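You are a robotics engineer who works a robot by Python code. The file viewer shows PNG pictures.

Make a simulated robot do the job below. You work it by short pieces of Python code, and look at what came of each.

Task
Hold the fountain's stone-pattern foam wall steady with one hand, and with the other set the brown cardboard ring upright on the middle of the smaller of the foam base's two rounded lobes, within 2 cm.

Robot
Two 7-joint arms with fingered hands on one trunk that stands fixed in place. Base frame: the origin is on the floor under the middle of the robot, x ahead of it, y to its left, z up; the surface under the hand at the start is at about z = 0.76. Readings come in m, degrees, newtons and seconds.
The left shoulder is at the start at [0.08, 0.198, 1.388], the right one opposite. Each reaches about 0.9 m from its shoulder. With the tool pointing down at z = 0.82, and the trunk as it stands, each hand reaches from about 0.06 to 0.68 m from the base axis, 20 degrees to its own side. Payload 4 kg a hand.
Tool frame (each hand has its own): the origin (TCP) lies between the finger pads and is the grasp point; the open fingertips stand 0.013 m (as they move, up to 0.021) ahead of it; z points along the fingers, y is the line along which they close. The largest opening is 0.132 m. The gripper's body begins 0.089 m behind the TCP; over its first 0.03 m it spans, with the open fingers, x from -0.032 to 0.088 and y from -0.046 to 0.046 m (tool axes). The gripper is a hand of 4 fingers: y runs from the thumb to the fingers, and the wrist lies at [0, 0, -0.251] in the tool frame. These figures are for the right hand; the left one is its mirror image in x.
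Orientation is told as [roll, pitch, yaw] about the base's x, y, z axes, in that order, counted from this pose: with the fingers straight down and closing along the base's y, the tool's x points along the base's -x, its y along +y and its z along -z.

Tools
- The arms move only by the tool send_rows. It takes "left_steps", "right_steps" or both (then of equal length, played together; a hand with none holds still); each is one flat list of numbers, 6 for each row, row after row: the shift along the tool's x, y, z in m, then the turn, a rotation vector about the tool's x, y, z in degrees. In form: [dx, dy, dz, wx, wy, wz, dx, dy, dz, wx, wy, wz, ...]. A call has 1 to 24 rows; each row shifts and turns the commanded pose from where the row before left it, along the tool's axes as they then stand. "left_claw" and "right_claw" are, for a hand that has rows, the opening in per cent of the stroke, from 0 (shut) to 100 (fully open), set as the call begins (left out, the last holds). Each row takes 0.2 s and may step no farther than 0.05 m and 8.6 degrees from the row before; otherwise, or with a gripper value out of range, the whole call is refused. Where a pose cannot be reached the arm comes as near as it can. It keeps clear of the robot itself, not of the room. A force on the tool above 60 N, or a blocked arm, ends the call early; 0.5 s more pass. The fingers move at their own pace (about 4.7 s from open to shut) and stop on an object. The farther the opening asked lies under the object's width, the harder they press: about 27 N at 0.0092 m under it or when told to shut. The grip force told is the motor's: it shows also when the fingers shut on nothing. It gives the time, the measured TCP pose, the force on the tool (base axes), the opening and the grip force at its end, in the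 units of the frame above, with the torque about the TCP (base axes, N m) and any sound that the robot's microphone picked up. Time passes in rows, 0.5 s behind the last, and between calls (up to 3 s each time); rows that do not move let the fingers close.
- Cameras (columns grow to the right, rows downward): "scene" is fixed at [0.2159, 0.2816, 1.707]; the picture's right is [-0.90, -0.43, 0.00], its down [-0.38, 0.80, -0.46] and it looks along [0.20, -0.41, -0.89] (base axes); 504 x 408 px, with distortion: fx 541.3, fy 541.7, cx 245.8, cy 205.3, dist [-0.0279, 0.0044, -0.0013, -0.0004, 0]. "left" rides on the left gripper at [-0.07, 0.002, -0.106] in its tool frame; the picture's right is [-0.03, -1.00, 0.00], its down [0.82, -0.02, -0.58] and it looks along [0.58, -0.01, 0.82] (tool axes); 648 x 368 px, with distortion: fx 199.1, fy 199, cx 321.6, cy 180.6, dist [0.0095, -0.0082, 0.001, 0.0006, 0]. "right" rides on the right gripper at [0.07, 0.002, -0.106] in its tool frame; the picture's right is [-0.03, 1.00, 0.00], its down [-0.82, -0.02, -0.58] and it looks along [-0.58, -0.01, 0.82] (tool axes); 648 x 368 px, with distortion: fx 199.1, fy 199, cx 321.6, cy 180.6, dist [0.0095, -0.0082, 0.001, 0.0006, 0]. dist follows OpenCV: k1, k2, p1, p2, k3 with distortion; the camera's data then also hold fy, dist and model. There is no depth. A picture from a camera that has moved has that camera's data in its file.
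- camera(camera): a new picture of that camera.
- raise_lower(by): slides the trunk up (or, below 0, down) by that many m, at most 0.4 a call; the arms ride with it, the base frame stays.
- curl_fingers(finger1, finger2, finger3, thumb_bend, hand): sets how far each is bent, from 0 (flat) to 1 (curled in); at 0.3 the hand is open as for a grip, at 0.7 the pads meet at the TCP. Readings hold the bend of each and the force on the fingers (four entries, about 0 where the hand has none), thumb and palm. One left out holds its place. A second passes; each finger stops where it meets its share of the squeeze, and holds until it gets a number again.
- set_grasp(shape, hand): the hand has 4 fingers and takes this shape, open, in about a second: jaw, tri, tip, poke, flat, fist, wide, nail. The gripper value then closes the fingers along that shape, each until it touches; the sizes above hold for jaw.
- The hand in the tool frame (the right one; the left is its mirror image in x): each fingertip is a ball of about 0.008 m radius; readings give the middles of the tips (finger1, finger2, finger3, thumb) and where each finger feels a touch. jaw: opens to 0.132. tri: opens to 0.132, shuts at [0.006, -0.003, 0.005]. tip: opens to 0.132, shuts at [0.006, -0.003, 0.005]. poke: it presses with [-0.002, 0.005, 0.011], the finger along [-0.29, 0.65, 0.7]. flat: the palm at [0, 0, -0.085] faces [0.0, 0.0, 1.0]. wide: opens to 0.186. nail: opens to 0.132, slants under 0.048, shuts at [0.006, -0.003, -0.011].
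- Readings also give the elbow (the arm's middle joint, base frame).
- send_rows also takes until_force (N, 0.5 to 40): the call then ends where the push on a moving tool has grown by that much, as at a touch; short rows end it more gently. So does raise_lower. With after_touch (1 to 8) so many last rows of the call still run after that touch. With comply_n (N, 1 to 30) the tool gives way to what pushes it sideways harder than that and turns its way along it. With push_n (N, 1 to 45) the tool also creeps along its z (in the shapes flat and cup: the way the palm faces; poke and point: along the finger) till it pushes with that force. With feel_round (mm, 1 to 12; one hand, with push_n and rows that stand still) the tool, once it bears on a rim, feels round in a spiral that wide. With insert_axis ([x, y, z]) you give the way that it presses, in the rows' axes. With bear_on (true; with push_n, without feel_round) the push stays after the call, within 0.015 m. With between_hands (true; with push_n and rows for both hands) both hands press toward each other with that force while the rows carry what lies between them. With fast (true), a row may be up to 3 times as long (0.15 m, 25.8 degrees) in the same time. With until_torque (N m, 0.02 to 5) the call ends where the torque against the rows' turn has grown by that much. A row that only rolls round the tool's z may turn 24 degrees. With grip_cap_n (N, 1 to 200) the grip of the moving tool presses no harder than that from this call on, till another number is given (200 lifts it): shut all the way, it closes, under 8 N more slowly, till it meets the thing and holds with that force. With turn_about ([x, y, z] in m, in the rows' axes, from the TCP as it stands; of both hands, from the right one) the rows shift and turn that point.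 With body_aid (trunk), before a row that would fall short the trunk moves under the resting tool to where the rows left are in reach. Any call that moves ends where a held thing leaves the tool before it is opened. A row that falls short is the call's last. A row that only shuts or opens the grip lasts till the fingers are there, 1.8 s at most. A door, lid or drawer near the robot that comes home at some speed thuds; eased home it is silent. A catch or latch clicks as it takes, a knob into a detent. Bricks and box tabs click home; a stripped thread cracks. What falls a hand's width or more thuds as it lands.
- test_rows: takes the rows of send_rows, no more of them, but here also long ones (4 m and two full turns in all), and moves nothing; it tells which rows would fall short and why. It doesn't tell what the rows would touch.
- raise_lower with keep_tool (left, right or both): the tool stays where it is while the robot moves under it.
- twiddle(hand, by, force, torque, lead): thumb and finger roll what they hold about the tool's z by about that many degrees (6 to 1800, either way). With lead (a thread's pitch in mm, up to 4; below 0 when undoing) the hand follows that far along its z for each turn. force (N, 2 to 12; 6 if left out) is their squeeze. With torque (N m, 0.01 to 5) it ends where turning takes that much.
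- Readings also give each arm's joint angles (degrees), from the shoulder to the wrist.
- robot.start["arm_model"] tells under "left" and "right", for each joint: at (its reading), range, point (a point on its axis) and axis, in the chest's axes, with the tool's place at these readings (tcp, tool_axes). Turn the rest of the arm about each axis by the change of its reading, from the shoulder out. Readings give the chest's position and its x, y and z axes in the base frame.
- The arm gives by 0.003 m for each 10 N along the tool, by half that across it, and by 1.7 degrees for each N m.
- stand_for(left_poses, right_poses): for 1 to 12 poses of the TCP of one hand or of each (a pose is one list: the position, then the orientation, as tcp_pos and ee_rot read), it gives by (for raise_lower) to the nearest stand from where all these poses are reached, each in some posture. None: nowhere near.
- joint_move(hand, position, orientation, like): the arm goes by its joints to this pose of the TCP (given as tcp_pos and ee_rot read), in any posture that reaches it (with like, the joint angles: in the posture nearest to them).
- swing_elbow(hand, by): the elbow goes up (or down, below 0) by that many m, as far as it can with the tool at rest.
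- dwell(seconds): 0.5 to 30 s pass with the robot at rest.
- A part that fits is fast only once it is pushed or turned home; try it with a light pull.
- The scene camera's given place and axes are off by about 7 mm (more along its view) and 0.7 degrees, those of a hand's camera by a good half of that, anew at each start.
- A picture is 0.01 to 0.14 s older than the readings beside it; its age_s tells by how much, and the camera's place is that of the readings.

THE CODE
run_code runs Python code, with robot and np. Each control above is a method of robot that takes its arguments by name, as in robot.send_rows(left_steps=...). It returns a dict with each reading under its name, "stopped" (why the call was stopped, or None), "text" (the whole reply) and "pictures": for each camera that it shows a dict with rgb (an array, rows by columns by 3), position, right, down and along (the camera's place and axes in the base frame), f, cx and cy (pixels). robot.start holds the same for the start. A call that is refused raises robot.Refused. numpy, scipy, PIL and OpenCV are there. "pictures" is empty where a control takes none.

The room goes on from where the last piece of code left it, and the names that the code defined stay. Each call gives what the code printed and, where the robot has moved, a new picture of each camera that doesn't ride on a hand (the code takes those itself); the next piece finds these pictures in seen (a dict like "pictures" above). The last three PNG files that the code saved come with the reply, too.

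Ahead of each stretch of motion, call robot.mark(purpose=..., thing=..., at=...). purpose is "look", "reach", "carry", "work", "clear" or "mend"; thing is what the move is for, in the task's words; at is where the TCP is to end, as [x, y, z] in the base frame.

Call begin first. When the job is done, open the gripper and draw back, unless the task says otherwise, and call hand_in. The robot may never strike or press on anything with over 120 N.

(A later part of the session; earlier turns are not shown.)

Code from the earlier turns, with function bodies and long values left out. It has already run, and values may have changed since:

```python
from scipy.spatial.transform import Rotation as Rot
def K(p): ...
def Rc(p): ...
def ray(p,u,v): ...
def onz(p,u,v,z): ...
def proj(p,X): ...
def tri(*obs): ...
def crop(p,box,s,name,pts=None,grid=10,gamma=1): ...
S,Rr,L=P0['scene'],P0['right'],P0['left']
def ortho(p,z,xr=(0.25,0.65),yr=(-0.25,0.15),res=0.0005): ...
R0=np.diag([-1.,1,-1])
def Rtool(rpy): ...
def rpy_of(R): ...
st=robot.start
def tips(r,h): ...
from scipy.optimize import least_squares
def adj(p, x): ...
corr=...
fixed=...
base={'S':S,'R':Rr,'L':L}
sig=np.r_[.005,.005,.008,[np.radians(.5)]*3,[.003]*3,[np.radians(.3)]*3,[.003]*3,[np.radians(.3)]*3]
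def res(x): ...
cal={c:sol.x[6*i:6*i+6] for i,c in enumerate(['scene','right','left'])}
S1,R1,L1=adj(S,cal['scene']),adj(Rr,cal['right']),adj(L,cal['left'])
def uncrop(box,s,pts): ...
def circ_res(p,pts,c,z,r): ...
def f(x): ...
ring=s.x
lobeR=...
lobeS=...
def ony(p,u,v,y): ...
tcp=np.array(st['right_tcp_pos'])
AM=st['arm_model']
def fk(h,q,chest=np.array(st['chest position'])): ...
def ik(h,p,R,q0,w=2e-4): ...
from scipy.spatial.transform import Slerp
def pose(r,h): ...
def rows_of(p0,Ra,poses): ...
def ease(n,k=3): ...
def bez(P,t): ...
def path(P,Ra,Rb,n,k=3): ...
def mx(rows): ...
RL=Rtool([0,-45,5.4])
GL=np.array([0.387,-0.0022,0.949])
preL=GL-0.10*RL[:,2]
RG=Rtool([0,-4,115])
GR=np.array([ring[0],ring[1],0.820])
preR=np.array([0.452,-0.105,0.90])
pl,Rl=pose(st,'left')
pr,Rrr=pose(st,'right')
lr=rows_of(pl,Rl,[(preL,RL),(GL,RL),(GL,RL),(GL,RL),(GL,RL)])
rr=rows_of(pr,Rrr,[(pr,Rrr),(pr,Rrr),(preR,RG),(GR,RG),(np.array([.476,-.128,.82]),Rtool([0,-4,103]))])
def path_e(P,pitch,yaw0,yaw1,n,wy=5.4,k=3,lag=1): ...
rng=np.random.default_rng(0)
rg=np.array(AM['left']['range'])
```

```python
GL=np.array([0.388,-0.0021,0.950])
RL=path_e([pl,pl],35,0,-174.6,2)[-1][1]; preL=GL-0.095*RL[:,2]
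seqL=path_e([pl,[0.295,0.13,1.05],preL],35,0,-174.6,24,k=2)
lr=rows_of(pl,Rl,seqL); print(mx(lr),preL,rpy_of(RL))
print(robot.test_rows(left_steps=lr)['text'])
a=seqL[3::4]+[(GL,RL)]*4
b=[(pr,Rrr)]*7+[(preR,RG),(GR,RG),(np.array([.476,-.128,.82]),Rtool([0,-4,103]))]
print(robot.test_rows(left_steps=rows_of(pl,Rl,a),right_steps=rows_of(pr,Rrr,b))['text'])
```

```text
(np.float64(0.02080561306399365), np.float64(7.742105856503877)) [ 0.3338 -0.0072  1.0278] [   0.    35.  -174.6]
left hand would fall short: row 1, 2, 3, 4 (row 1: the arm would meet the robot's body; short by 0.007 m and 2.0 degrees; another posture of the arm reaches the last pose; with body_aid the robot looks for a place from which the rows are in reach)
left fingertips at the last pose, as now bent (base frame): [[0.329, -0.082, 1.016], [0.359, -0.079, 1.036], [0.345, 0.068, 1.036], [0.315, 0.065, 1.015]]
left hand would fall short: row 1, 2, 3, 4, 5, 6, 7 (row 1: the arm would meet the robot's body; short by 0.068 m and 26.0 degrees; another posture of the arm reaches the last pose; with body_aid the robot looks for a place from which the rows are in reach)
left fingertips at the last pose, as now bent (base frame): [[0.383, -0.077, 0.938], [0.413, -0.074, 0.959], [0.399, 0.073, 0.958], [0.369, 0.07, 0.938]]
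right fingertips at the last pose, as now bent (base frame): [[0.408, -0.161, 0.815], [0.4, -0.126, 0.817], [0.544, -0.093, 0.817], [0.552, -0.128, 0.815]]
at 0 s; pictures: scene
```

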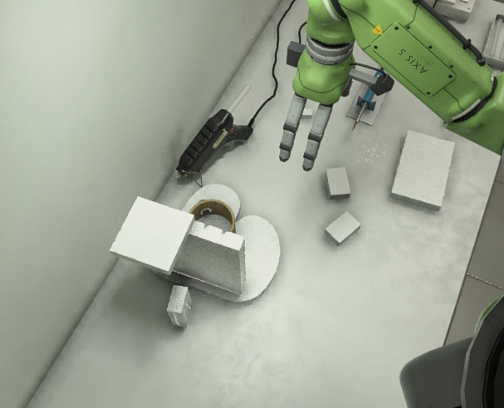

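```python
for ctrl,lag in [([0.32,0.15,1.0],2),([0.34,0.15,1.02],2),([0.33,0.15,1.04],2),([0.33,0.15,1.03],3),([0.36,0.18,1.03],1.5),([0.35,0.15,0.99],3)]:
    seqL=path_e([pl,ctrl,preL],35,0,-174.6,24,k=2,lag=lag)
    lr=rows_of(pl,Rl,seqL); print(ctrl,lag,mx(lr))
    print(robot.test_rows(left_steps=lr)['text'].split('\n')[0])
```

```text
[0.32, 0.15, 1.0] 2 (np.float64(0.018593146536800616), np.float64(8.129594851984137))
left hand would fall short: row 2, 3, 4, 6 (row 2: the arm would meet the robot's body; short by 0.019 m and 8.0 degrees; another posture of the arm reaches the last pose; with body_aid the robot looks for a place from which the rows are in reach)
[0.34, 0.15, 1.02] 2 (np.float64(0.018830172418816307), np.float64(8.129594851984137))
left hand would fall short: row 2, 3, 4 (row 2: the arm would meet the robot's body; short by 0.019 m and 8.0 degrees; another posture of the arm reaches the last pose; with body_aid the robot looks for a place from which the rows are in reach)
[0.33, 0.15, 1.04] 2 (np.float64(0.0190431009456745), np.float64(8.129594851984137))
left hand would fall short: row 1, 2, 3, 4 (row 1: the arm would meet the robot's body; short by 0.006 m and 2.0 degrees; another posture of the arm reaches the last pose; with body_aid the robot looks for a place from which the rows are in reach)
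[0.33, 0.15, 1.03] 3 (np.float64(0.01888894535046724), np.float64(8.6634074306223))
left hand would fall short: row 1, 2, 3, 4, 5, 6, 7, 8, 9, 10, 11, 12, 13, 14, 15, 16, 17, 18, 19, 20, 21, 22, 23, 24 (row 1: the arm would meet the robot's body; short by 0.005 m and 2.0 degrees; another posture of the arm reaches the last pose; with body_aid the robot looks for a place from which the rows are in reach)
[0.36, 0.18, 1.03] 1.5 (np.float64(0.016879018541310457), np.float64(7.912279198270232))
left hand would fall short: row 2, 3 (row 2: the arm would meet the robot's body; short by 0.014 m and 6.0 degrees; another posture of the arm reaches the last pose; with body_aid the robot looks for a place from which the rows are in reach)
[0.35, 0.15, 0.99] 3 (np.float64(0.018761932176674476), np.float64(8.6634074306223))
left hand would fall short: row 2, 3, 4, 5, 6, 7, 8, 9, 10, 11, 12, 13, 14, 15, 16, 17, 18, 19, 20, 21, 22, 23, 24 (row 2: the arm would meet the robot's body; short by 0.008 m and 3.0 degrees; another posture of the arm reaches the last pose; with body_aid the robot looks for a place from which the rows are in reach)
at 0 s; pictures: scene
```

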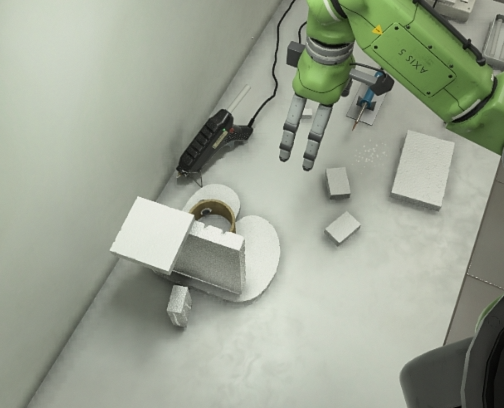

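```python
for n,rw in dict(yaw=[0,0,0,0,0,7]*4,y=[0,-.015,0,0,0,0]*4,xy=[-.012,-.012,0,0,0,0]*4,xyyaw=[-.012,-.012,0,0,0,7]*4).items():
    print(n,robot.test_rows(left_steps=rw)['text'].split('\n')[0])
for c1,c2,lag in [([0.38,0.31,0.995],[0.33,0.12,1.04],1.3),([0.40,0.31,1.0],[0.32,0.12,1.045],1.3),([0.40,0.33,1.0],[0.32,0.12,1.045],1.6),([0.42,0.32,1.01],[0.31,0.12,1.05],1.5)]:
    seqL=path_e([pl,c1,c2,preL],35,0,-174.6,24,k=2,lag=lag)
    lr=rows_of(pl,Rl,seqL); print(c1,c2,lag,mx(lr))
    print(robot.test_rows(left_steps=lr)['text'].split('\n')[0])
```

```text
yaw every row is in reach
y left hand would fall short: row 2, 3, 4 (row 2: the arm would meet the robot's body; short by 0.013 m and 0.0 degrees; no clear posture reaches the last pose from here; it does with the tool turned by [0.0, -15.0, 0.0] degrees about the base axes; with body_aid the robot looks for a place from which the rows are in reach)
xy every row is in reach
xyyaw every row is in reach
[0.38, 0.31, 0.995] [0.33, 0.12, 1.04] 1.3 (np.float64(0.019372645357004326), np.float64(7.837901898180564))
every row is in reach
[0.4, 0.31, 1.0] [0.32, 0.12, 1.045] 1.3 (np.float64(0.0194551707322442), np.float64(7.837901898180564))
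every row is in reach
[0.4, 0.33, 1.0] [0.32, 0.12, 1.045] 1.6 (np.float64(0.020310253101213416), np.float64(7.952337822725162))
left hand would fall short: row 9, 12, 13 (row 9: the arm would meet the robot's body; short by 0.017 m and 8.0 degrees; another posture of the arm reaches the last pose; with body_aid the robot looks for a place from which the rows are in reach)
[0.42, 0.32, 1.01] [0.31, 0.12, 1.05] 1.5 (np.float64(0.0199889616332888), np.float64(7.912279198270232))
left hand would fall short: row 8, 11, 12, 13, 14 (row 8: the arm would meet the robot's body; short by 0.016 m and 8.0 degrees; another posture of the arm reaches the last pose; with body_aid the robot looks for a place from which the rows are in reach)
at 0 s; pictures: scene
```

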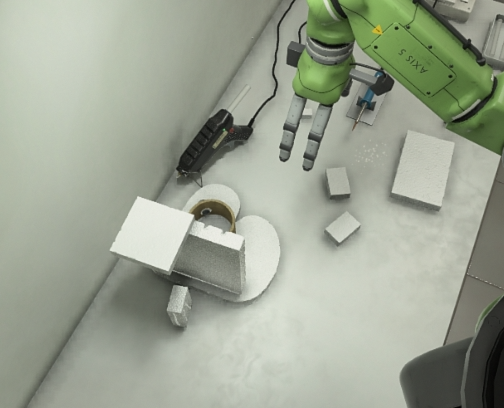

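```python
seqL=path_e([pl,[0.38,0.31,0.995],[0.33,0.12,1.04],preL],35,0,-174.6,24,k=2,lag=1.3)
def dbox(P,lo,hi): return np.linalg.norm(np.maximum(0,np.maximum(np.array(lo)-P,P-np.array(hi))),axis=-1).min()
ft=np.array(st['left_fingertips'])
PP=np.array([p+ft@R.T for p,R in seqL])
c1,c2=dbox(PP,[.425,-.012,.975],[.53,.095,1.0]),dbox(PP,[.354,-.018,.78],[.53,.02,.981]); print(c1,c2)
assert min(c1,c2)>0.03
def show(r,h): print(r['stopped'],{k:v for k,v in r.items() if k.startswith(h) or k in('time_s','chest position') or 'sound' in k})
robot.mark(purpose='reach',thing='stone-pattern foam wall',at=[float(v) for v in GL])
r=robot.send_rows(left_steps=rows_of(pl,Rl,seqL),left_claw=45); print(r['text'])
def cam(c):
    p=robot.camera(camera=c)['pictures'][c]; return adj(p,cal[c])
L2=cam('left')
W=np.array([[0.3556,0.0061,0.9797],[0.3582,-0.0163,0.9783],[0.3554,0.008,0.782],[0.4283,0.0836,0.9972],[0.4372,-0.0098,.997],[0.4282,-0.1181,0.7804]])
crop(L2,(0,0,648,368),2,'a.png',pts=proj(L2,W),grid=0)
```

```text
0.04459520515170286 0.05299370267760236
time_s: 1.5
left_tcp_pos: [0.3378, 0.3359, 0.9947]
left_ee_rot: [1.3, -2.1, -23.6]
left_ft_force: [0.0, 0.0, -1.0]
left_torque: [0.0, 0.0, 0.01]
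left_grip_width: 0.0649
left_grasp_force: 2.5
left_shape: jaw
left_bend: [0.51, 0.51, 0.51, 0.5]
left_finger forces: [0.0, 0.1, 0.0, 0.0, 0.0, 0.0]
left_fingertips: [[-0.0184, 0.0398, 0.0064], [0.017, 0.0392, 0.0055], [0.0185, -0.0386, 0.0062], [-0.0173, -0.0425, 0.0058]]
left_joint angles: [29.1, -42.6, 70.3, 90.9, 112.9, 157.2, 149.7]
left_elbow: [0.0782, 0.1932, 1.133]
right_tcp_pos: [0.3299, -0.2052, 1.0488]
right_ee_rot: [0.0, 0.0, 0.0]
right_ft_force: [-0.1, -0.1, -0.4]
right_torque: [0.02, 0.03, 0.0]
right_grip_width: 0.1318
right_grasp_force: 0.1
right_shape: jaw
right_bend: [0.3, 0.3, 0.3, 0.3]
right_finger forces: [0.0, 0.1, 0.0, 0.0, 0.0, 0.1]
right_fingertips: [[0.0183, 0.0741, 0.0046], [-0.0176, 0.0744, 0.0053], [-0.0184, -0.0736, 0.0055], [0.0184, -0.0739, 0.0052]]
right_joint angles: [1.6, -65.0, 95.1, 88.0, 105.8, 163.8, 14.3]
right_elbow: [0.0434, -0.1983, 1.1897]
left joints allow a turn about the tool's z of: [0.0, -20.0]
trunk travel left (down, up): [-0.797, 0.043]
chest position: [0.0011, 0.0016, 1.3872]
chest axes: [[1.0, 0.0, -0.0008], [0.0, 1.0, -0.0004], [0.0008, 0.0004, 1.0]]
stops so far: 1
stopped in row 6 (left hand): the arm was blocked (arm near the robot's body); the commanded pose is now the measured one
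Traceback (most recent call last):
  File "code15", line 15, in <module>
    crop(L2,(0,0,648,368),2,'a.png',pts=proj(L2,W),grid=0)
    ~~~~^^^^^^^^^^^^^^^^^^^^^^^^^^^^^^^^^^^^^^^^^^^^^^^^^^
  File "code2", line 31, in crop
    for q in pts: cv2.circle(a,f(q[0],q[1]),2,(0,0,255),-1)
                  ~~~~~~~~~~^^^^^^^^^^^^^^^^^^^^^^^^^^^^^^^
cv2.error: OpenCV(4.12.0) :-1: error: (-5:Bad argument) in function 'circle'
> Overload resolution failed:
>  - Can't parse 'center'. Sequence item with index 0 has a wrong type
>  - Can't parse 'center'. Sequence item with index 0 has a wrong type
at 2 s; pictures: scene
```

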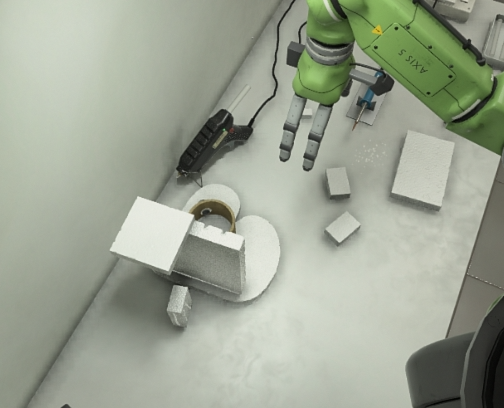

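```python
cur=r
pl2,Rl2=pose(r,'left'); q2=np.array(r['left_joint angles'])
def t1(h,p0,Ra,seq): return robot.test_rows(**{h+'_steps':rows_of(p0,Ra,seq)})['text'].split('\n')[0][:170]
def lin(dp,dw,n=6): return [(pl2+np.array(dp)*i,Rot.from_rotvec(np.array(dw)*i,degrees=True).as_matrix()@Rl2) for i in range(1,n+1)]
for n,(dp,dw) in dict(yaw=([0,0,0],[0,0,-7.]),x=([.01,0,0],[0,0,0.]),xm=([-.005,0,0],[0,0,0.]),y=([0,-.012,0],[0,0,0.]),up=([0,0,.008],[0,0,0.]),down=([0,0,-.008],[0,0,0.]),xy=([.008,-.012,0],[0,0,0.]),xyyaw=([.008,-.012,0],[0,0,-7.]),pitch=([0,0,0],[0,-2.,0]),roll=([0,0,0],[2.,0,0])).items():
    seq=lin(dp,dw); q=q2.copy()
    for p,R in seq: q,e=ik('left',p,R,q)
    print(n,q.round(0),fk('left',q)[2][2],t1('left',pl2,Rl2,seq))
print(fk('left',q2)[2])
q=np.array(st['left_joint angles'])
for p,R in seqL[:14]:
    q,e=ik('left',p,R,q); print(q.round(1),fk('left',q)[2][2:4].ravel())
```

```text
yaw [ 30. -48.  80.  83. 120. 150. 113.] [-0.0277  0.1364  1.2745] every row is in reach
x [ 24. -29.  67.  80. 112. 158. 154.] [0.0056 0.1655 1.2405] every row is in reach
xm [ 32. -48.  70.  96. 114. 156. 148.] [-0.0265  0.1318  1.276 ] left hand would fall short: row 5, 6 (row 5: the arm would meet the robot's body; short by 0.005 m and 0.0 degrees; no clear posture reaches the last pose from here; it d
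y [ 14. -46.  67.  99. 110. 160. 161.] [-0.0373  0.1682  1.2711] left hand would fall short: row 4, 5, 6 (row 4: the arm would meet the robot's body; short by 0.01 m and 0.0 degrees; no clear posture reaches the last pose from here; it
up [ 29. -51.  89.  83. 107. 164. 144.] [-0.0343  0.1356  1.2816] left hand would fall short: row 1, 2, 3, 4, 5, 6 (row 1: the arm would meet the robot's body; short by 0.006 m and 0.0 degrees; no clear posture reaches the last pose fro
down [ 29. -36.  55.  96. 122. 147. 159.] [-0.0066  0.1508  1.2516] every row is in reach
xy [ 12. -36.  67.  89. 109. 161. 163.] [-0.0161  0.1777  1.2513] every row is in reach
xyyaw [ 14. -41.  76.  81. 118. 153. 128.] [-0.0267  0.1728  1.2603] every row is in reach
pitch [ 35. -40.  52. 111. 132. 143. 159.] [-0.0088  0.1366  1.259 ] every row is in reach
roll [ 19. -43.  63. 100. 107. 149. 161.] [-0.0276  0.1621  1.2637] every row is in reach
[[ 0.0799  0.1985  1.4875]
 [ 0.08    0.1985  1.3874]
 [-0.0193  0.1432  1.2637]
 [ 0.0769  0.1967  1.1319]
 [ 0.1668  0.2468  1.1471]
 [ 0.3259  0.3354  1.2465]
 [ 0.3291  0.3359  1.1766]]
[ 34.3 -41.5  71.1  87.8 108.9 160.7 160.7] [-0.0119  0.1357  1.2616  0.0825  0.2001  1.1335]
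[ 32.4 -41.9  71.2  88.3 110.9 158.9 156.8] [-0.0147  0.1384  1.2624  0.0811  0.1992  1.1336]
[ 30.4 -42.7  71.1  89.5 113.  157.1 153.1] [-0.0181  0.1409  1.2639  0.0782  0.1974  1.1334]
[ 28.3 -43.7  70.9  91.1 115.  155.2 149.5] [-0.0221  0.1435  1.2659  0.0737  0.1951  1.1331]
[ 26.  -44.9  70.5  93.1 117.1 153.2 146. ] [-0.0265  0.1465  1.2684  0.0679  0.1926  1.1326]
[ 23.5 -46.3  70.   95.4 119.  151.2 142.8] [-0.0313  0.1501  1.2713  0.0609  0.1902  1.1321]
[ 20.7 -47.8  69.3  98.1 120.9 149.  139.9] [-0.0363  0.1546  1.2745  0.0528  0.1882  1.1316]
[ 17.5 -49.3  68.5 100.8 122.7 146.8 137.2] [-0.0413  0.1602  1.2778  0.0439  0.1871  1.1312]
[ 14.  -50.7  67.5 103.7 124.2 144.4 134.9] [-0.0462  0.1671  1.2811  0.0345  0.1872  1.1308]
[ 10.  -52.1  66.5 106.6 125.5 141.9 132.9] [-0.0505  0.1755  1.2842  0.0248  0.1888  1.1305]
[  5.5 -53.4  65.3 109.3 126.5 139.4 131.3] [-0.0542  0.1856  1.2872  0.0155  0.1923  1.1304]
[  0.5 -54.5  64.2 111.7 127.  136.9 130. ] [-0.0567  0.1973  1.2899  0.0071  0.1979  1.1305]
[ -5.  -55.5  63.2 113.8 127.1 134.5 128.9] [-0.0578  0.2106  1.2922  0.0003  0.2056  1.1307]
[-11.  -56.3  62.5 115.4 126.5 132.2 128.1] [-0.0571  0.2252  1.2941 -0.0041  0.215   1.1311]
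at 2 s; pictures: scene
```

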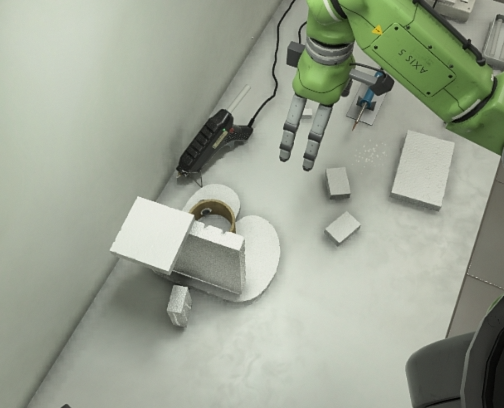

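```python
def path_l(P,pitch0,pitch,yaw0,yaw1,n,k=2,lag=1,wy=5.4):
    out=[]; ax=np.array([-np.sin(np.radians(wy)),np.cos(np.radians(wy)),0])
    for t in ease(n,k):
        R=Rot.from_rotvec(-ax*np.radians(pitch0+(pitch-pitch0)*t**lag)).as_matrix()@Rtool([0,0,yaw0+(yaw1-yaw0)*t])
        out.append((bez(P,t),R))
    return out
RL=path_l([pl,pl],0,30,0,-174.6,2)[-1][1]; preL=GL-0.09*RL[:,2]
ft=np.array(r['left_fingertips'])*[1.5,1.3,2]
cands={}
for i,(c1,c2,lag) in enumerate([([0.42,0.28,1.0],[0.37,0.12,1.04],2),([0.44,0.28,1.0],[0.38,0.12,1.04],2),([0.45,0.29,1.0],[0.40,0.12,1.05],2),([0.45,0.29,1.0],[0.40,0.12,1.05],1.5),([0.47,0.29,1.005],[0.40,0.12,1.06],1.6)]):
    seq=path_l([pl2,c1,c2,preL],2.4,30,-23.6,-174.6,22,lag=lag); cands[i]=seq
    PP=np.array([p+ft@R.T for p,R in seq]); q=q2.copy(); D=[];J=[]
    for p,R in seq:
        q,e=ik('left',p,R,q); D.append(np.linalg.norm(fk('left',q)[2][2,:2]-[-.15,0])); J.append(q[5])
    print(i,np.round(mx(rows_of(pl2,Rl2,seq)),3),round(dbox(PP,[.425,-.012,.975],[.53,.095,1.0]),3),round(dbox(PP,[.354,-.018,.78],[.53,.02,.981]),3),np.round(D[:12],3),round(max(J)),q.round(0),t1('left',pl2,Rl2,seq))
crop(L2,(0,0,648,368),2,'a.png',grid=0)
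```

```text
0 [0.02  7.613] 0.024 0.033 [0.196 0.198 0.201 0.203 0.204 0.206 0.209 0.212 0.216 0.221 0.228 0.236] 157 [-57. -51.  75.  93. 109. 125. 100.] every row is in reach
1 [0.02  7.613] 0.021 0.033 [0.196 0.2   0.204 0.206 0.209 0.211 0.213 0.216 0.22  0.224 0.23  0.237] 157 [-57. -52.  75.  93. 109. 125. 100.] every row is in reach
2 [0.021 7.613] 0.023 0.036 [0.197 0.201 0.205 0.208 0.211 0.213 0.216 0.218 0.221 0.225 0.23  0.237] 157 [-57. -52.  75.  93. 109. 125. 100.] every row is in reach
3 [0.021 7.443] 0.024 0.036 [0.197 0.201 0.205 0.208 0.211 0.213 0.215 0.218 0.221 0.226 0.231 0.238] 157 [-57. -51.  74.  94. 109. 126. 100.] every row is in reach
4 [0.021 7.474] 0.03 0.038 [0.197 0.203 0.208 0.211 0.214 0.217 0.219 0.221 0.224 0.227 0.232 0.238] 157 [-57. -51.  74.  93. 109. 125. 100.] every row is in reach
at 2 s; pictures: scene, a.png
```

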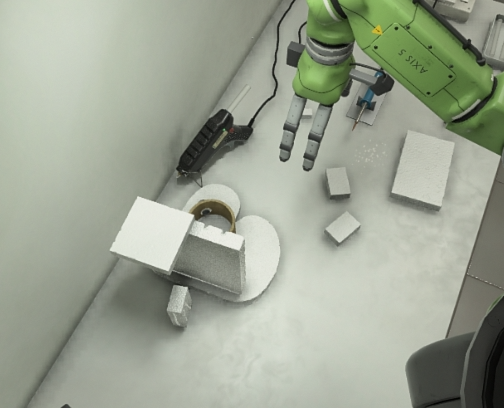

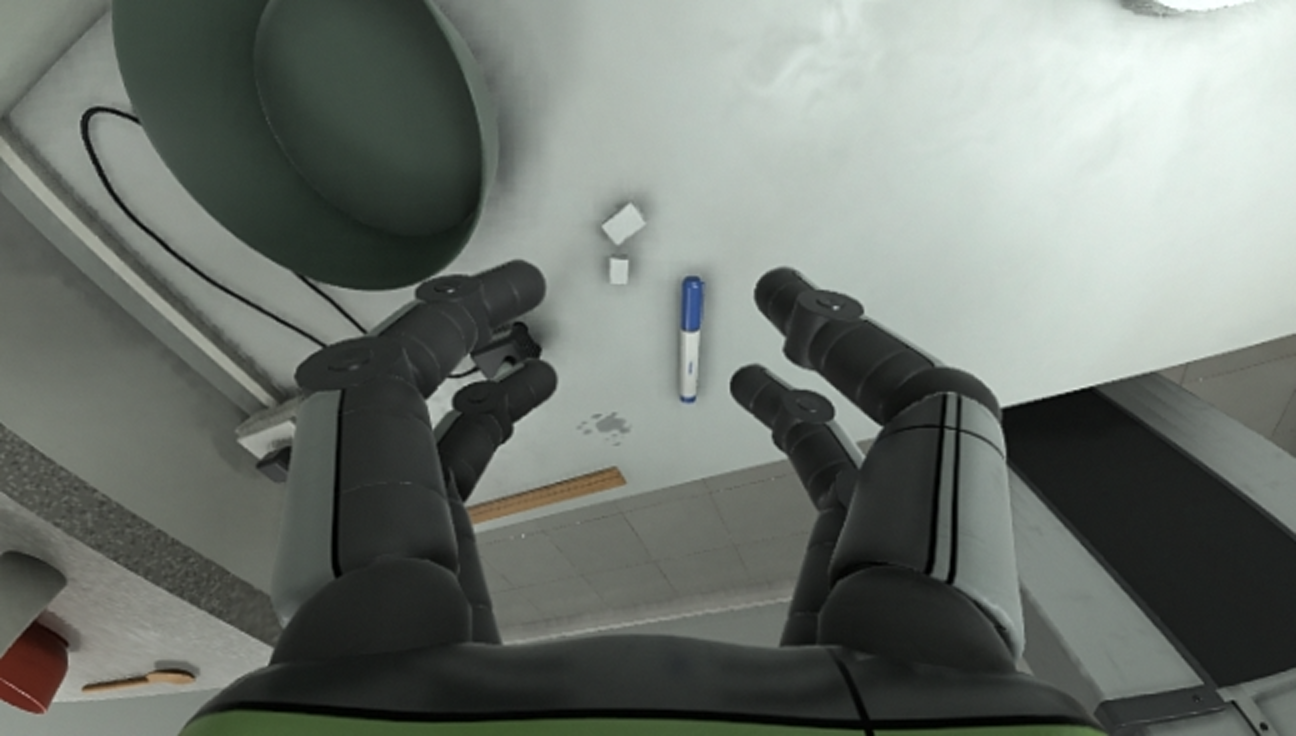

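```python
seq=path_l([pl2,[0.47,0.29,1.005],[0.39,0.12,1.07],preL],2.4,30,-23.6,-174.6,22,lag=1.6)
t=t1('left',pl2,Rl2,seq); print(t); assert t.startswith('every')
robot.mark(purpose='reach',thing='stone-pattern foam wall',at=[float(v) for v in GL])
r=robot.send_rows(left_steps=rows_of(pl2,Rl2,seq),left_claw=45); show(r,'left')
L2=cam('left')
crop(L2,(0,0,648,368),2,'a.png',pts=np.clip(proj(L2,W),-999,999),grid=0)
```

```text
every row is in reach
None {'time_s': 6.6, 'left_tcp_pos': [0.3422, -0.0074, 1.0276], 'left_ee_rot': [-0.1, 30.1, -174.4], 'left_ft_force': [-0.7, 0.2, 0.6], 'left_torque': [0.03, 0.0, 0.0], 'left_grip_width': 0.0589, 'left_grasp_force': 0.0, 'left_shape': 'jaw', 'left_bend': [0.52, 0.52, 0.52, 0.53], 'left_finger forces': [0.0, 0.0, 0.0, 0.0, 0.0, 0.0], 'left_fingertips': [[-0.018, 0.0366, 0.0053], [0.0176, 0.0367, 0.0051], [0.0178, -0.0371, 0.0051], [-0.0183, -0.0386, 0.0063]], 'left_joint angles': [-57.8, -47.4, 68.8, 97.2, 106.6, 128.5, 97.5], 'left_elbow': [0.0655, 0.2204, 1.1308], "left joints allow a turn about the tool's z of": [280.0, -110.0], 'chest position': [0.0007, -0.0006, 1.389]}
at 7 s; pictures: scene, a.png
```

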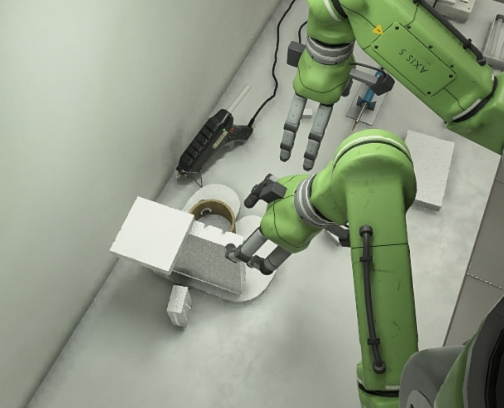

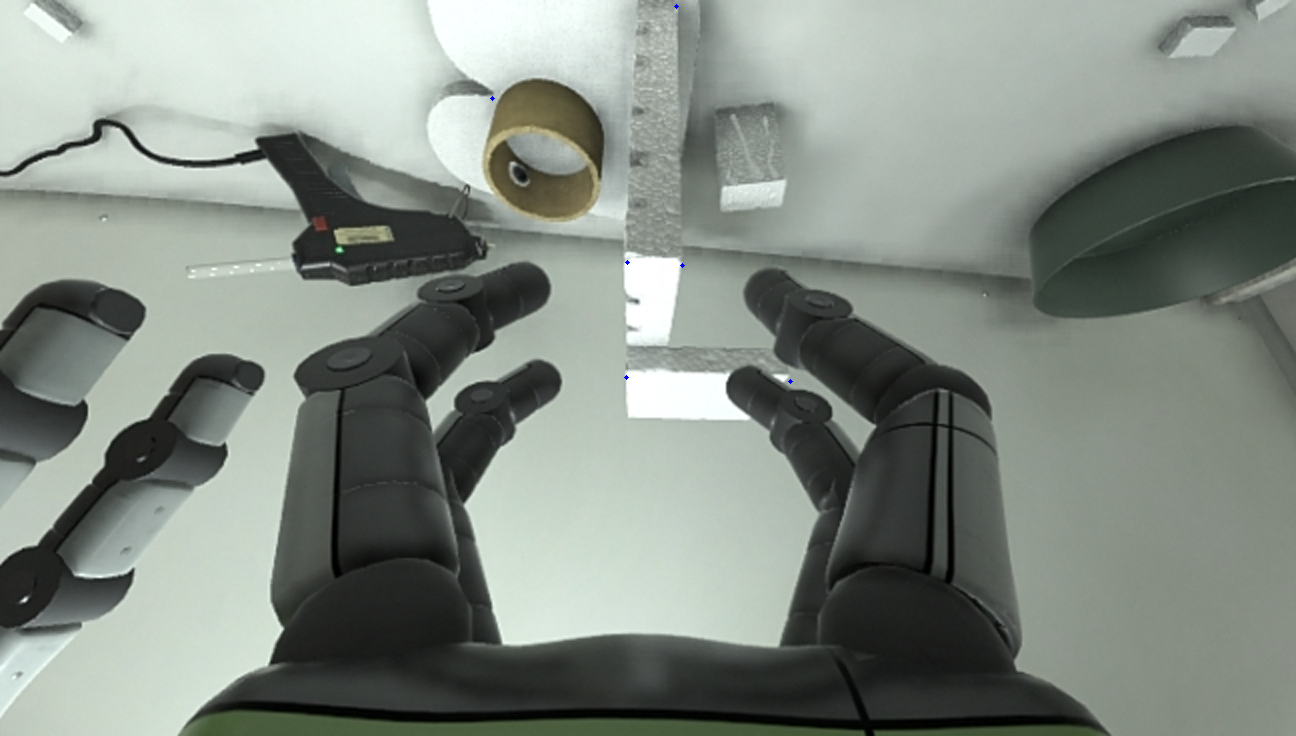

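```python
crop(L2,(200,0,410,220),6,'a.png',gamma=1.3)
crop(L2,(80,50,260,210),6,'b.png')
```

```text
at 7 s; pictures: a.png, b.png
```

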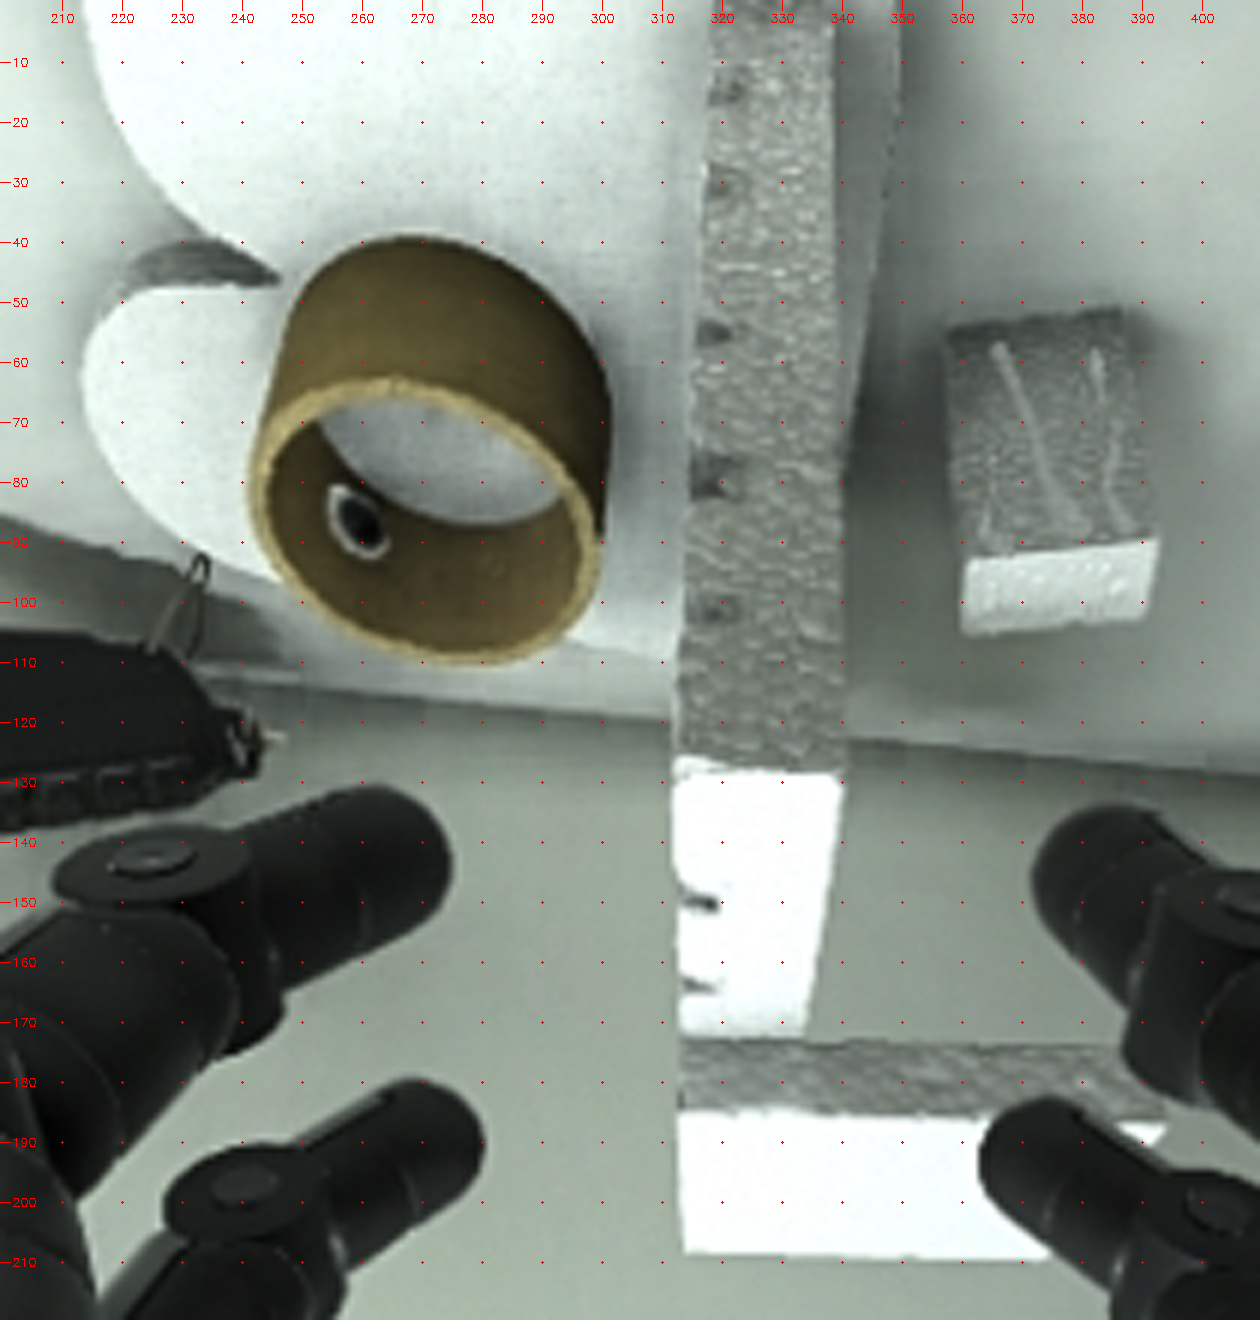

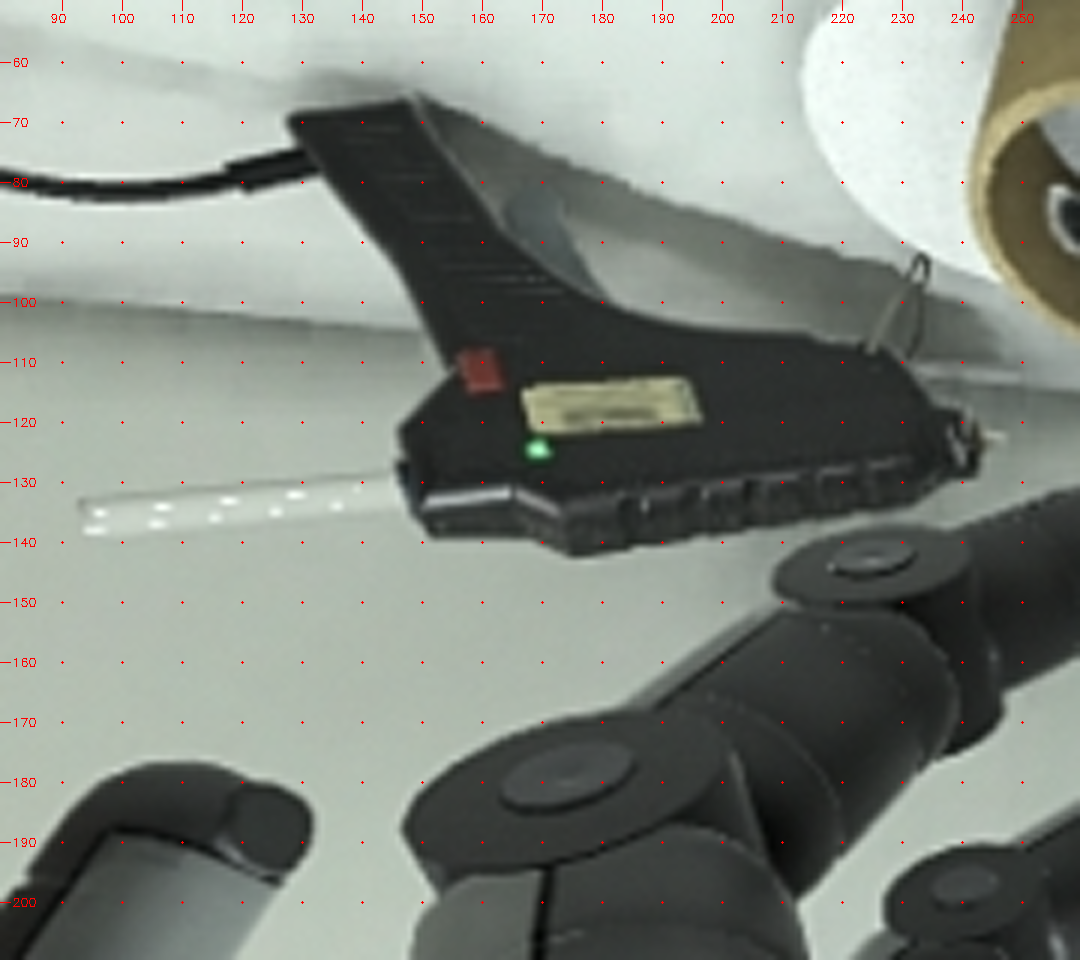

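```python
rL=r
M=robot.camera(camera='left')['pictures']['left']; base['M']=M
camof={'S':0,'R':1,'L':2,'M':2}
corr['wall_top_back'].append(('M',340.3,128.7)); corr['wall_top_front'].append(('M',311.8,127))
corr['roof_near_back'].append(('M',394.3,186.7)); corr['notch'].append(('M',246.5,47))
corr['roof_near_front']=[('S',193.5,214.3),('M',312.5,184.5)]; corr['roof_far_front']=[('S',137,195.7),('M',313.7,208.5)]
corr['led']=[('S',223.6,129.3),('R',304.5,205.4),('M',169.4,124.5)]
corr['red']=[('S',231,130),('R',296.3,196),('M',159.7,111.3)]
corr['stick']=[('S',248,86),('R',253,217),('M',93,136)]
corr['nozzle']=[('S',176.3,177.3),('M',247,122.5)]
corr['foot']=[('S',201,186.5),('M',233.3,92.3)]
corr['wire']=[('S',199.5,171.5),('R',337.5,192),('M',224.5,108.3)]
corr['pil1']=[('S',180.5,312.5),('L',598,14),('M',392.7,89.3)]
corr['pil2']=[('S',187,287),('L',637.5,8.5),('M',360.5,93)]
corr['pil3']=[('S',185.5,327),('L',529,17),('M',387,51)]
corr['hole']=[('S',205.5,211.5),('M',259.5,86.7)]
TM=tips(rL,'left'); uv=proj(M,TM)
for q in [(263,142.5),(269.5,190),(373,193),(384,145.5)]:
    i=np.argmin(np.linalg.norm(uv-q,axis=1)); fixed.append(('M',TM[i],*q,1.2))
def BA():
    names=list(corr); X0=np.array([tri(*[(base[c],u,v) for c,u,v in corr[n]])[0] for n in names])
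    def res(x):
        C={c:adj(base[c],x[6*i:6*i+6]) for c,i in camof.items()}; X=x[18:].reshape(-1,3)
        r=list(x[:18]/sig)
        for n,Xi in zip(names,X):
            for c,u,v in corr[n]: r+=list((proj(C[c],Xi)[0]-[u,v])/0.7)
        for c,Xi,u,v,s in fixed: r+=list((proj(C[c],Xi)[0]-[u,v])/s)
        return np.array(r)
    sol=least_squares(res,np.r_[np.zeros(18),X0.ravel()],loss='soft_l1',x_scale=.01)
    print('rms',np.std(sol.fun),np.abs(sol.fun).max())
    return {c:sol.x[6*i:6*i+6] for i,c in enumerate(['scene','right','left'])},dict(zip(names,sol.x[18:].reshape(-1,3)))
cal,PT=BA(); print(cal)
for n in PT: print(n,PT[n])
S1,R1,M1=adj(S,cal['scene']),adj(Rr,cal['right']),adj(M,cal['left'])
rimM=uncrop((200,0),6,[(260,490),(275,435),(320,398),(395,385),(480,407),(555,465),(590,545),(575,612),(520,652),(450,657),(370,635),(295,575)])
def f2(x): return f(x)+circ_res(M1,rimM,x[:2],x[2],x[3])
s=least_squares(f2,ring); ring=s.x; print('ring',ring,np.std(s.fun))
Q=np.array([onz(R1,u,v,ring[4])[:2] for u,v in lobeR[:10]]+[onz(S1,u,v,ring[4])[:2] for u,v in lobeS[2:]])
lobe=least_squares(lambda x:np.linalg.norm(Q-x[:2],axis=1)-x[2],[.48,-.13,.05]).x; print('lobe',lobe)
```

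```text
rms 0.5394680895256327 2.1404264113893534
{'scene': array([ 0.0061,  0.0005, -0.0016,  0.0054, -0.0029,  0.0017]), 'right': array([-0.0001, -0.003 , -0.0014,  0.0097, -0.0003, -0.0074]), 'left': array([ 0.0014,  0.0004, -0.001 , -0.0024, -0.006 , -0.0047])}
wall_top_back [0.355  0.0074 0.9785]
wall_top_front [ 0.3575 -0.0155  0.9773]
roof_near_back [0.4274 0.0849 0.9957]
roof_far_back [0.5189 0.0936 0.9957]
notch [ 0.4284 -0.1167  0.7798]
wall_bot [0.354  0.0089 0.7815]
tip [ 0.297  -0.3927  0.8059]
b1 [ 0.3141 -0.2988  0.7851]
b2 [ 0.2813 -0.3193  0.7837]
b3 [ 0.2503 -0.2671  0.7845]
b4 [ 0.2842 -0.2473  0.7839]
c1 [ 0.2438 -0.2286  0.7824]
c2 [ 0.2088 -0.2134  0.782 ]
c3 [ 0.2324 -0.1609  0.7811]
c4 [ 0.2672 -0.1754  0.782 ]
pl1 [ 0.3245 -0.4456  0.7752]
pl2 [ 0.2677 -0.4434  0.7787]
big [ 0.0803 -0.3196  0.7794]
roof_near_front [ 0.4369 -0.0087  0.9943]
roof_far_front [0.5282 0.0003 0.9955]
led [ 0.5102 -0.2403  0.8724]
red [ 0.5034 -0.2573  0.8528]
stick [ 0.498  -0.3244  0.913 ]
nozzle [ 0.5627 -0.1392  0.8119]
foot [ 0.5235 -0.1613  0.7739]
wire [ 0.5303 -0.1732  0.8082]
pil1 [0.4175 0.0982 0.8494]
pil2 [0.4291 0.0552 0.8499]
pil3 [0.4175 0.0999 0.7649]
hole [ 0.4814 -0.103   0.7998]
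ring [ 0.4564 -0.0772  0.8308  0.0416  0.7804  0.0024] 0.0005193130582944563
lobe [ 0.4783 -0.1311  0.0489]
at 7 s; pictures: none, as the robot has not moved
```

```python
GL=np.array([0.389,-0.0009,0.950])
p,R=pose(r,'left')
robot.mark(purpose='reach',thing='stone-pattern foam wall',at=[float(v) for v in GL])
r=robot.send_rows(left_steps=rows_of(p,R,path([p,GL],R,RL,8)),left_claw=38); show(r,'left')
L3=cam('left'); W=np.array([PT[n] for n in ['wall_top_back','wall_top_front','roof_near_back','roof_near_front','roof_far_back','roof_far_front','notch','wall_bot','hole']])
crop(L3,(0,0,648,368),2,'a.png',pts=np.clip(proj(L3,W),-999,999),grid=0)
print(tips(r,'left'))
```

```text
None {'time_s': 9.2, 'left_tcp_pos': [0.3891, 0.0006, 0.9509], 'left_ee_rot': [0.0, 29.9, -174.9], 'left_ft_force': [0.0, -0.4, 0.4], 'left_torque': [0.0, -0.03, 0.02], 'left_grip_width': 0.0499, 'left_grasp_force': 0.0, 'left_shape': 'jaw', 'left_bend': [0.55, 0.55, 0.55, 0.55], 'left_finger forces': [0.0, 0.0, 0.0, 0.0, 0.0, 0.0], 'left_fingertips': [[-0.0171, 0.0334, 0.005], [0.018, 0.0332, 0.0052], [0.0177, -0.0336, 0.0047], [-0.0176, -0.0328, 0.0054]], 'left_joint angles': [-48.6, -38.4, 54.5, 92.4, 121.2, 109.1, 104.8], 'left_elbow': [0.0642, 0.2129, 1.1068], "left joints allow a turn about the tool's z of": [290.0, -70.0], 'chest position': [0.0001, -0.0003, 1.3898]}
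[[ 0.3798 -0.0338  0.938 ]
 [ 0.4102 -0.0309  0.9554]
 [ 0.4037  0.0356  0.9556]
 [ 0.3737  0.0322  0.9374]]
at 9 s; pictures: scene, a.png
```

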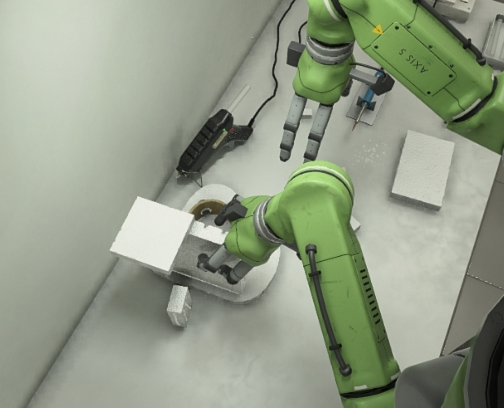

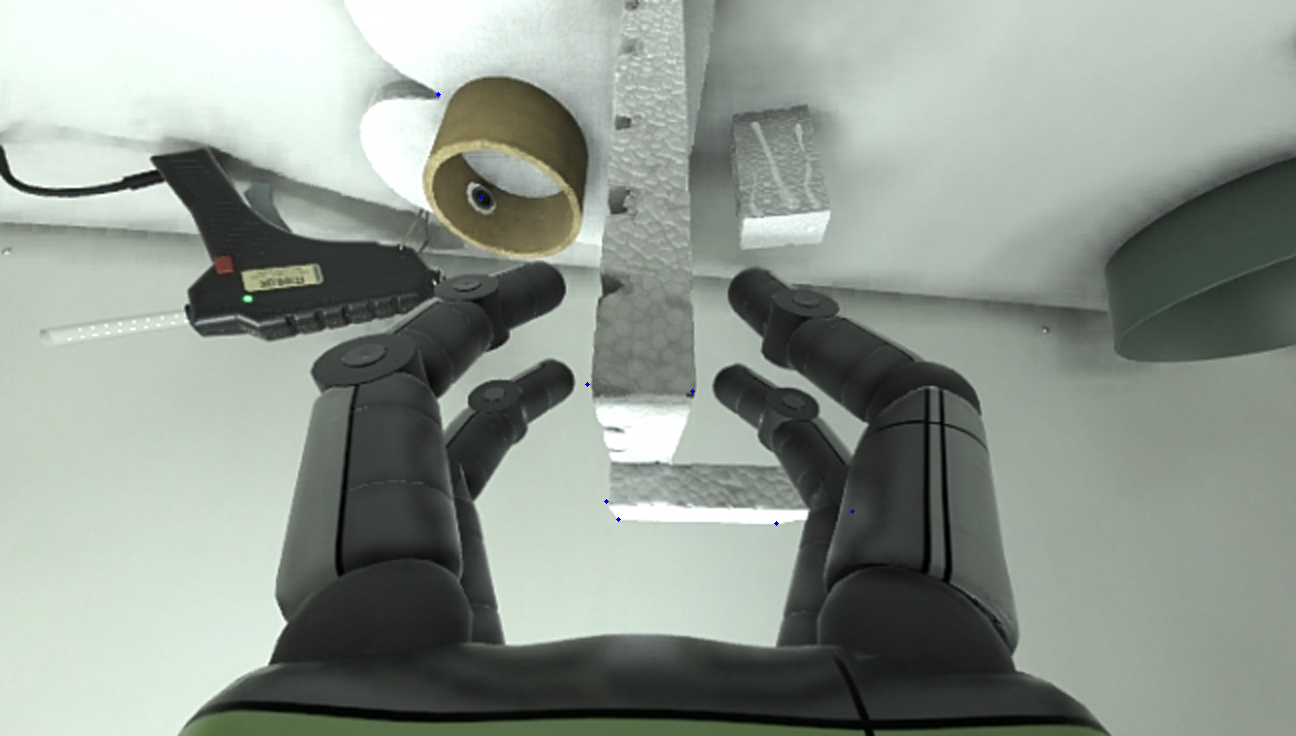

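```python
robot.mark(purpose='work',thing='stone-pattern foam wall (hold steady)',at=[float(v) for v in GL])
r=robot.send_rows(left_steps=[0.]*6,left_claw=0,grip_cap_n=5); print(r['text'])
L3=cam('left')
crop(L3,(0,0,648,368),2,'a.png',pts=np.clip(proj(L3,W),-999,999),grid=0)
```

```text
time_s: 11.0
left_tcp_pos: [0.3891, 0.0006, 0.9509]
left_ee_rot: [0.0, 29.8, -174.9]
left_ft_force: [0.4, -0.1, -0.7]
left_mean force: [0.19, 0.15, 0.12]
left_torque: [0.01, 0.02, 0.0]
left_grip_width: 0.0195
left_grasp_force: 4.6
left_shape: jaw
left_bend: [0.64, 0.64, 0.64, 0.64]
left_finger forces: [4.3, 4.4, 3.9, 0.1, 4.8, 0.0]
left_fingertips: [[-0.0177, 0.0187, 0.0052], [0.0179, 0.0177, 0.0048], [0.0182, -0.0183, 0.0052], [-0.0181, -0.0168, 0.0046]]
left_touch: [[-0.017, 0.0134, 0.004], [0.0184, 0.0129, 0.0055], [0.0184, -0.0118, 0.0051], [-0.0182, -0.0122, 0.0049]]
left_joint angles: [-48.6, -38.4, 54.5, 92.4, 121.2, 109.1, 104.8]
left_elbow: [0.0642, 0.2129, 1.1068]
right_tcp_pos: [0.3305, -0.2051, 1.0488]
right_ee_rot: [0.0, 0.0, 0.0]
right_ft_force: [-0.7, 0.5, -0.3]
right_mean force: [-0.19, -0.05, 0.11]
right_torque: [0.01, 0.0, -0.02]
right_grip_width: 0.1318
right_grasp_force: 0.0
right_shape: jaw
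right_bend: [0.3, 0.3, 0.3, 0.3]
right_finger forces: [0.1, 0.0, 0.0, 0.0, 0.0, 0.0]
right_fingertips: [[0.0183, 0.0741, 0.0046], [-0.0176, 0.0744, 0.0053], [-0.0184, -0.0736, 0.0055], [0.0184, -0.0739, 0.0052]]
right_joint angles: [1.6, -64.4, 94.1, 88.3, 106.1, 163.6, 14.5]
right_elbow: [0.041, -0.1964, 1.1872]
left joints allow a turn about the tool's z of: [290.0, -70.0]
trunk travel left (down, up): [-0.797, 0.043]
chest position: [0.0002, -0.0002, 1.3898]
chest axes: [[1.0, 0.0, -0.0007], [0.0, 1.0, 0.0002], [0.0007, -0.0002, 1.0]]
stops so far: 1
at 11 s; pictures: scene, a.png
```

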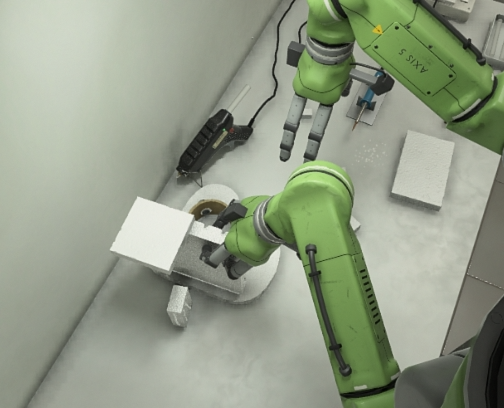

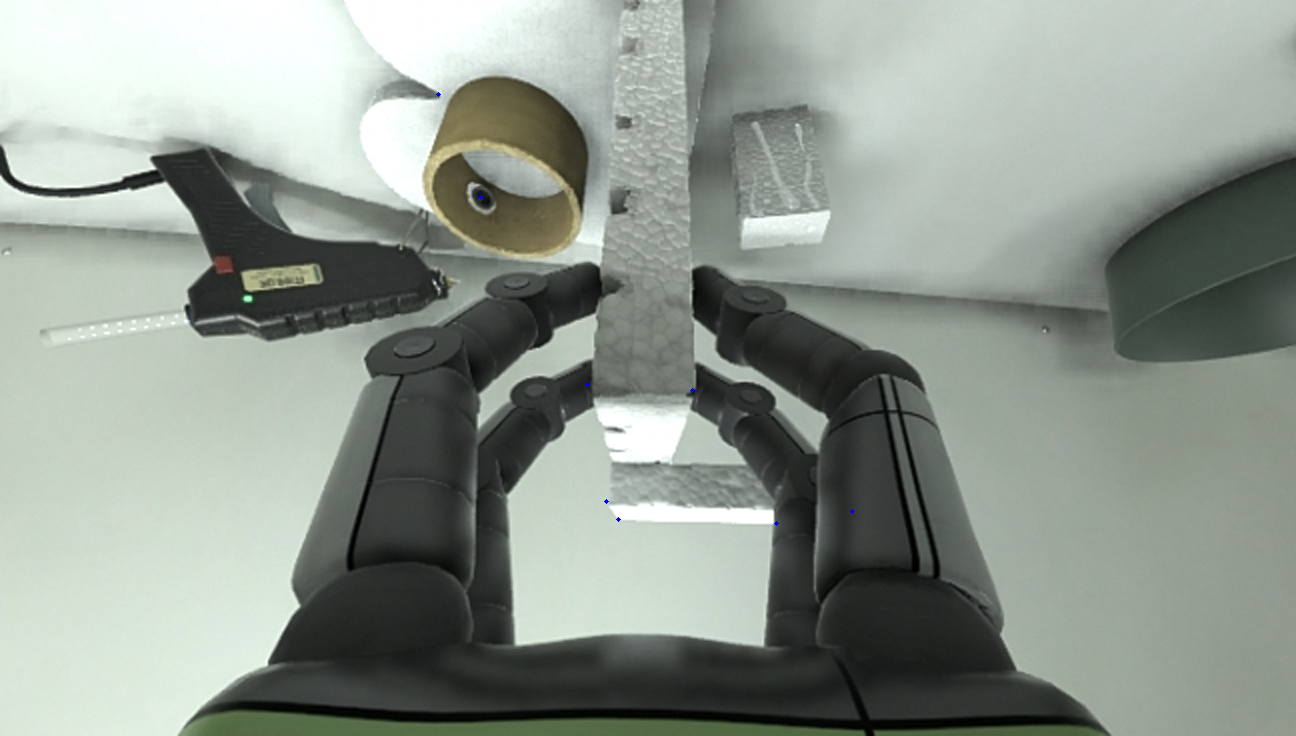

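```python
pr,Rrr=pose(r,'right')
RG=Rtool([0,-4,115]); GR=np.array([ring[0],ring[1],0.813])-0.005*RG[:,2]; preR=GR-0.06*RG[:,2]+[0,-0.003,0]
seqR=path([pr,[0.43,-0.20,1.01],[0.457,-0.12,0.95],preR],Rrr,RG,17)
print(GR,preR,mx(rows_of(pr,Rrr,seqR)))
print(t1('right',pr,Rrr,seqR+path([preR,GR],RG,RG,5)))
for d in [.01,.02,.03]:
    for nm,P_ in [('pre',preR),('g',GR)]:
        print(d,nm,t1('right',pr,Rrr,seqR+[(P_,RG),(P_+[-d*.5,d,0],RG)]))
# crude clearance model
def handpts(sx,op):
    P=[[x,y*(op/2+.008),.005] for x in(-.018,.018) for y in(-1,1)]+[[x,y*(.044+op*.2),-.035] for x in(-.018,.018) for y in(-1,1)]
    P+=[[x,y,z] for x in(-.026,.026) for y in(-.038,0,.038) for z in(-.09,-.13)]+[[sx*.08,y,z] for y in(-.008,.008) for z in(-.1,-.13)]+[[-sx*.046,0,z] for z in(-.11,-.135)]
    return np.array(P)
pL,RLm=pose(r,'left'); HL=pL+handpts(-1,.02)@RLm.T
for p,R in seqR[6:]+[(GR,RG)]:
    H=p+handpts(1,.108)@R.T
    print(p,round(np.linalg.norm(H[:,None]-HL[None],axis=2).min()-.02,3),round(((-0.0155+(H[:,0]-.3575)*.095)-H[:,1]).min()-.01,3))
```

```text
[ 0.4566 -0.0775  0.818 ] [ 0.4583 -0.0843  0.8778] (np.float64(0.01950103651045457), np.float64(7.669631058905079))
every row is in reach
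0.01 pre every row is in reach
0.01 g every row is in reach
0.02 pre every row is in reach
0.02 g every row is in reach
0.03 pre every row is in reach
0.03 g every row is in reach
[ 0.4181 -0.1707  0.9926] 0.047 0.09
[ 0.4272 -0.1611  0.9815] 0.044 0.086
[ 0.4349 -0.1511  0.97  ] 0.041 0.083
[ 0.4414 -0.1408  0.958 ] 0.035 0.079
[ 0.4467 -0.1303  0.9456] 0.033 0.075
[ 0.4509 -0.12    0.9328] 0.034 0.064
[ 0.4541 -0.1101  0.9196] 0.034 0.054
[ 0.4563 -0.1007  0.906 ] 0.027 0.045
[ 0.4577 -0.092   0.8921] 0.025 0.038
[ 0.4582 -0.0867  0.8826] 0.026 0.034
[ 0.4583 -0.0843  0.8778] 0.027 0.03
[ 0.4566 -0.0775  0.818 ] 0.023 0.023
at 11 s; pictures: scene
```

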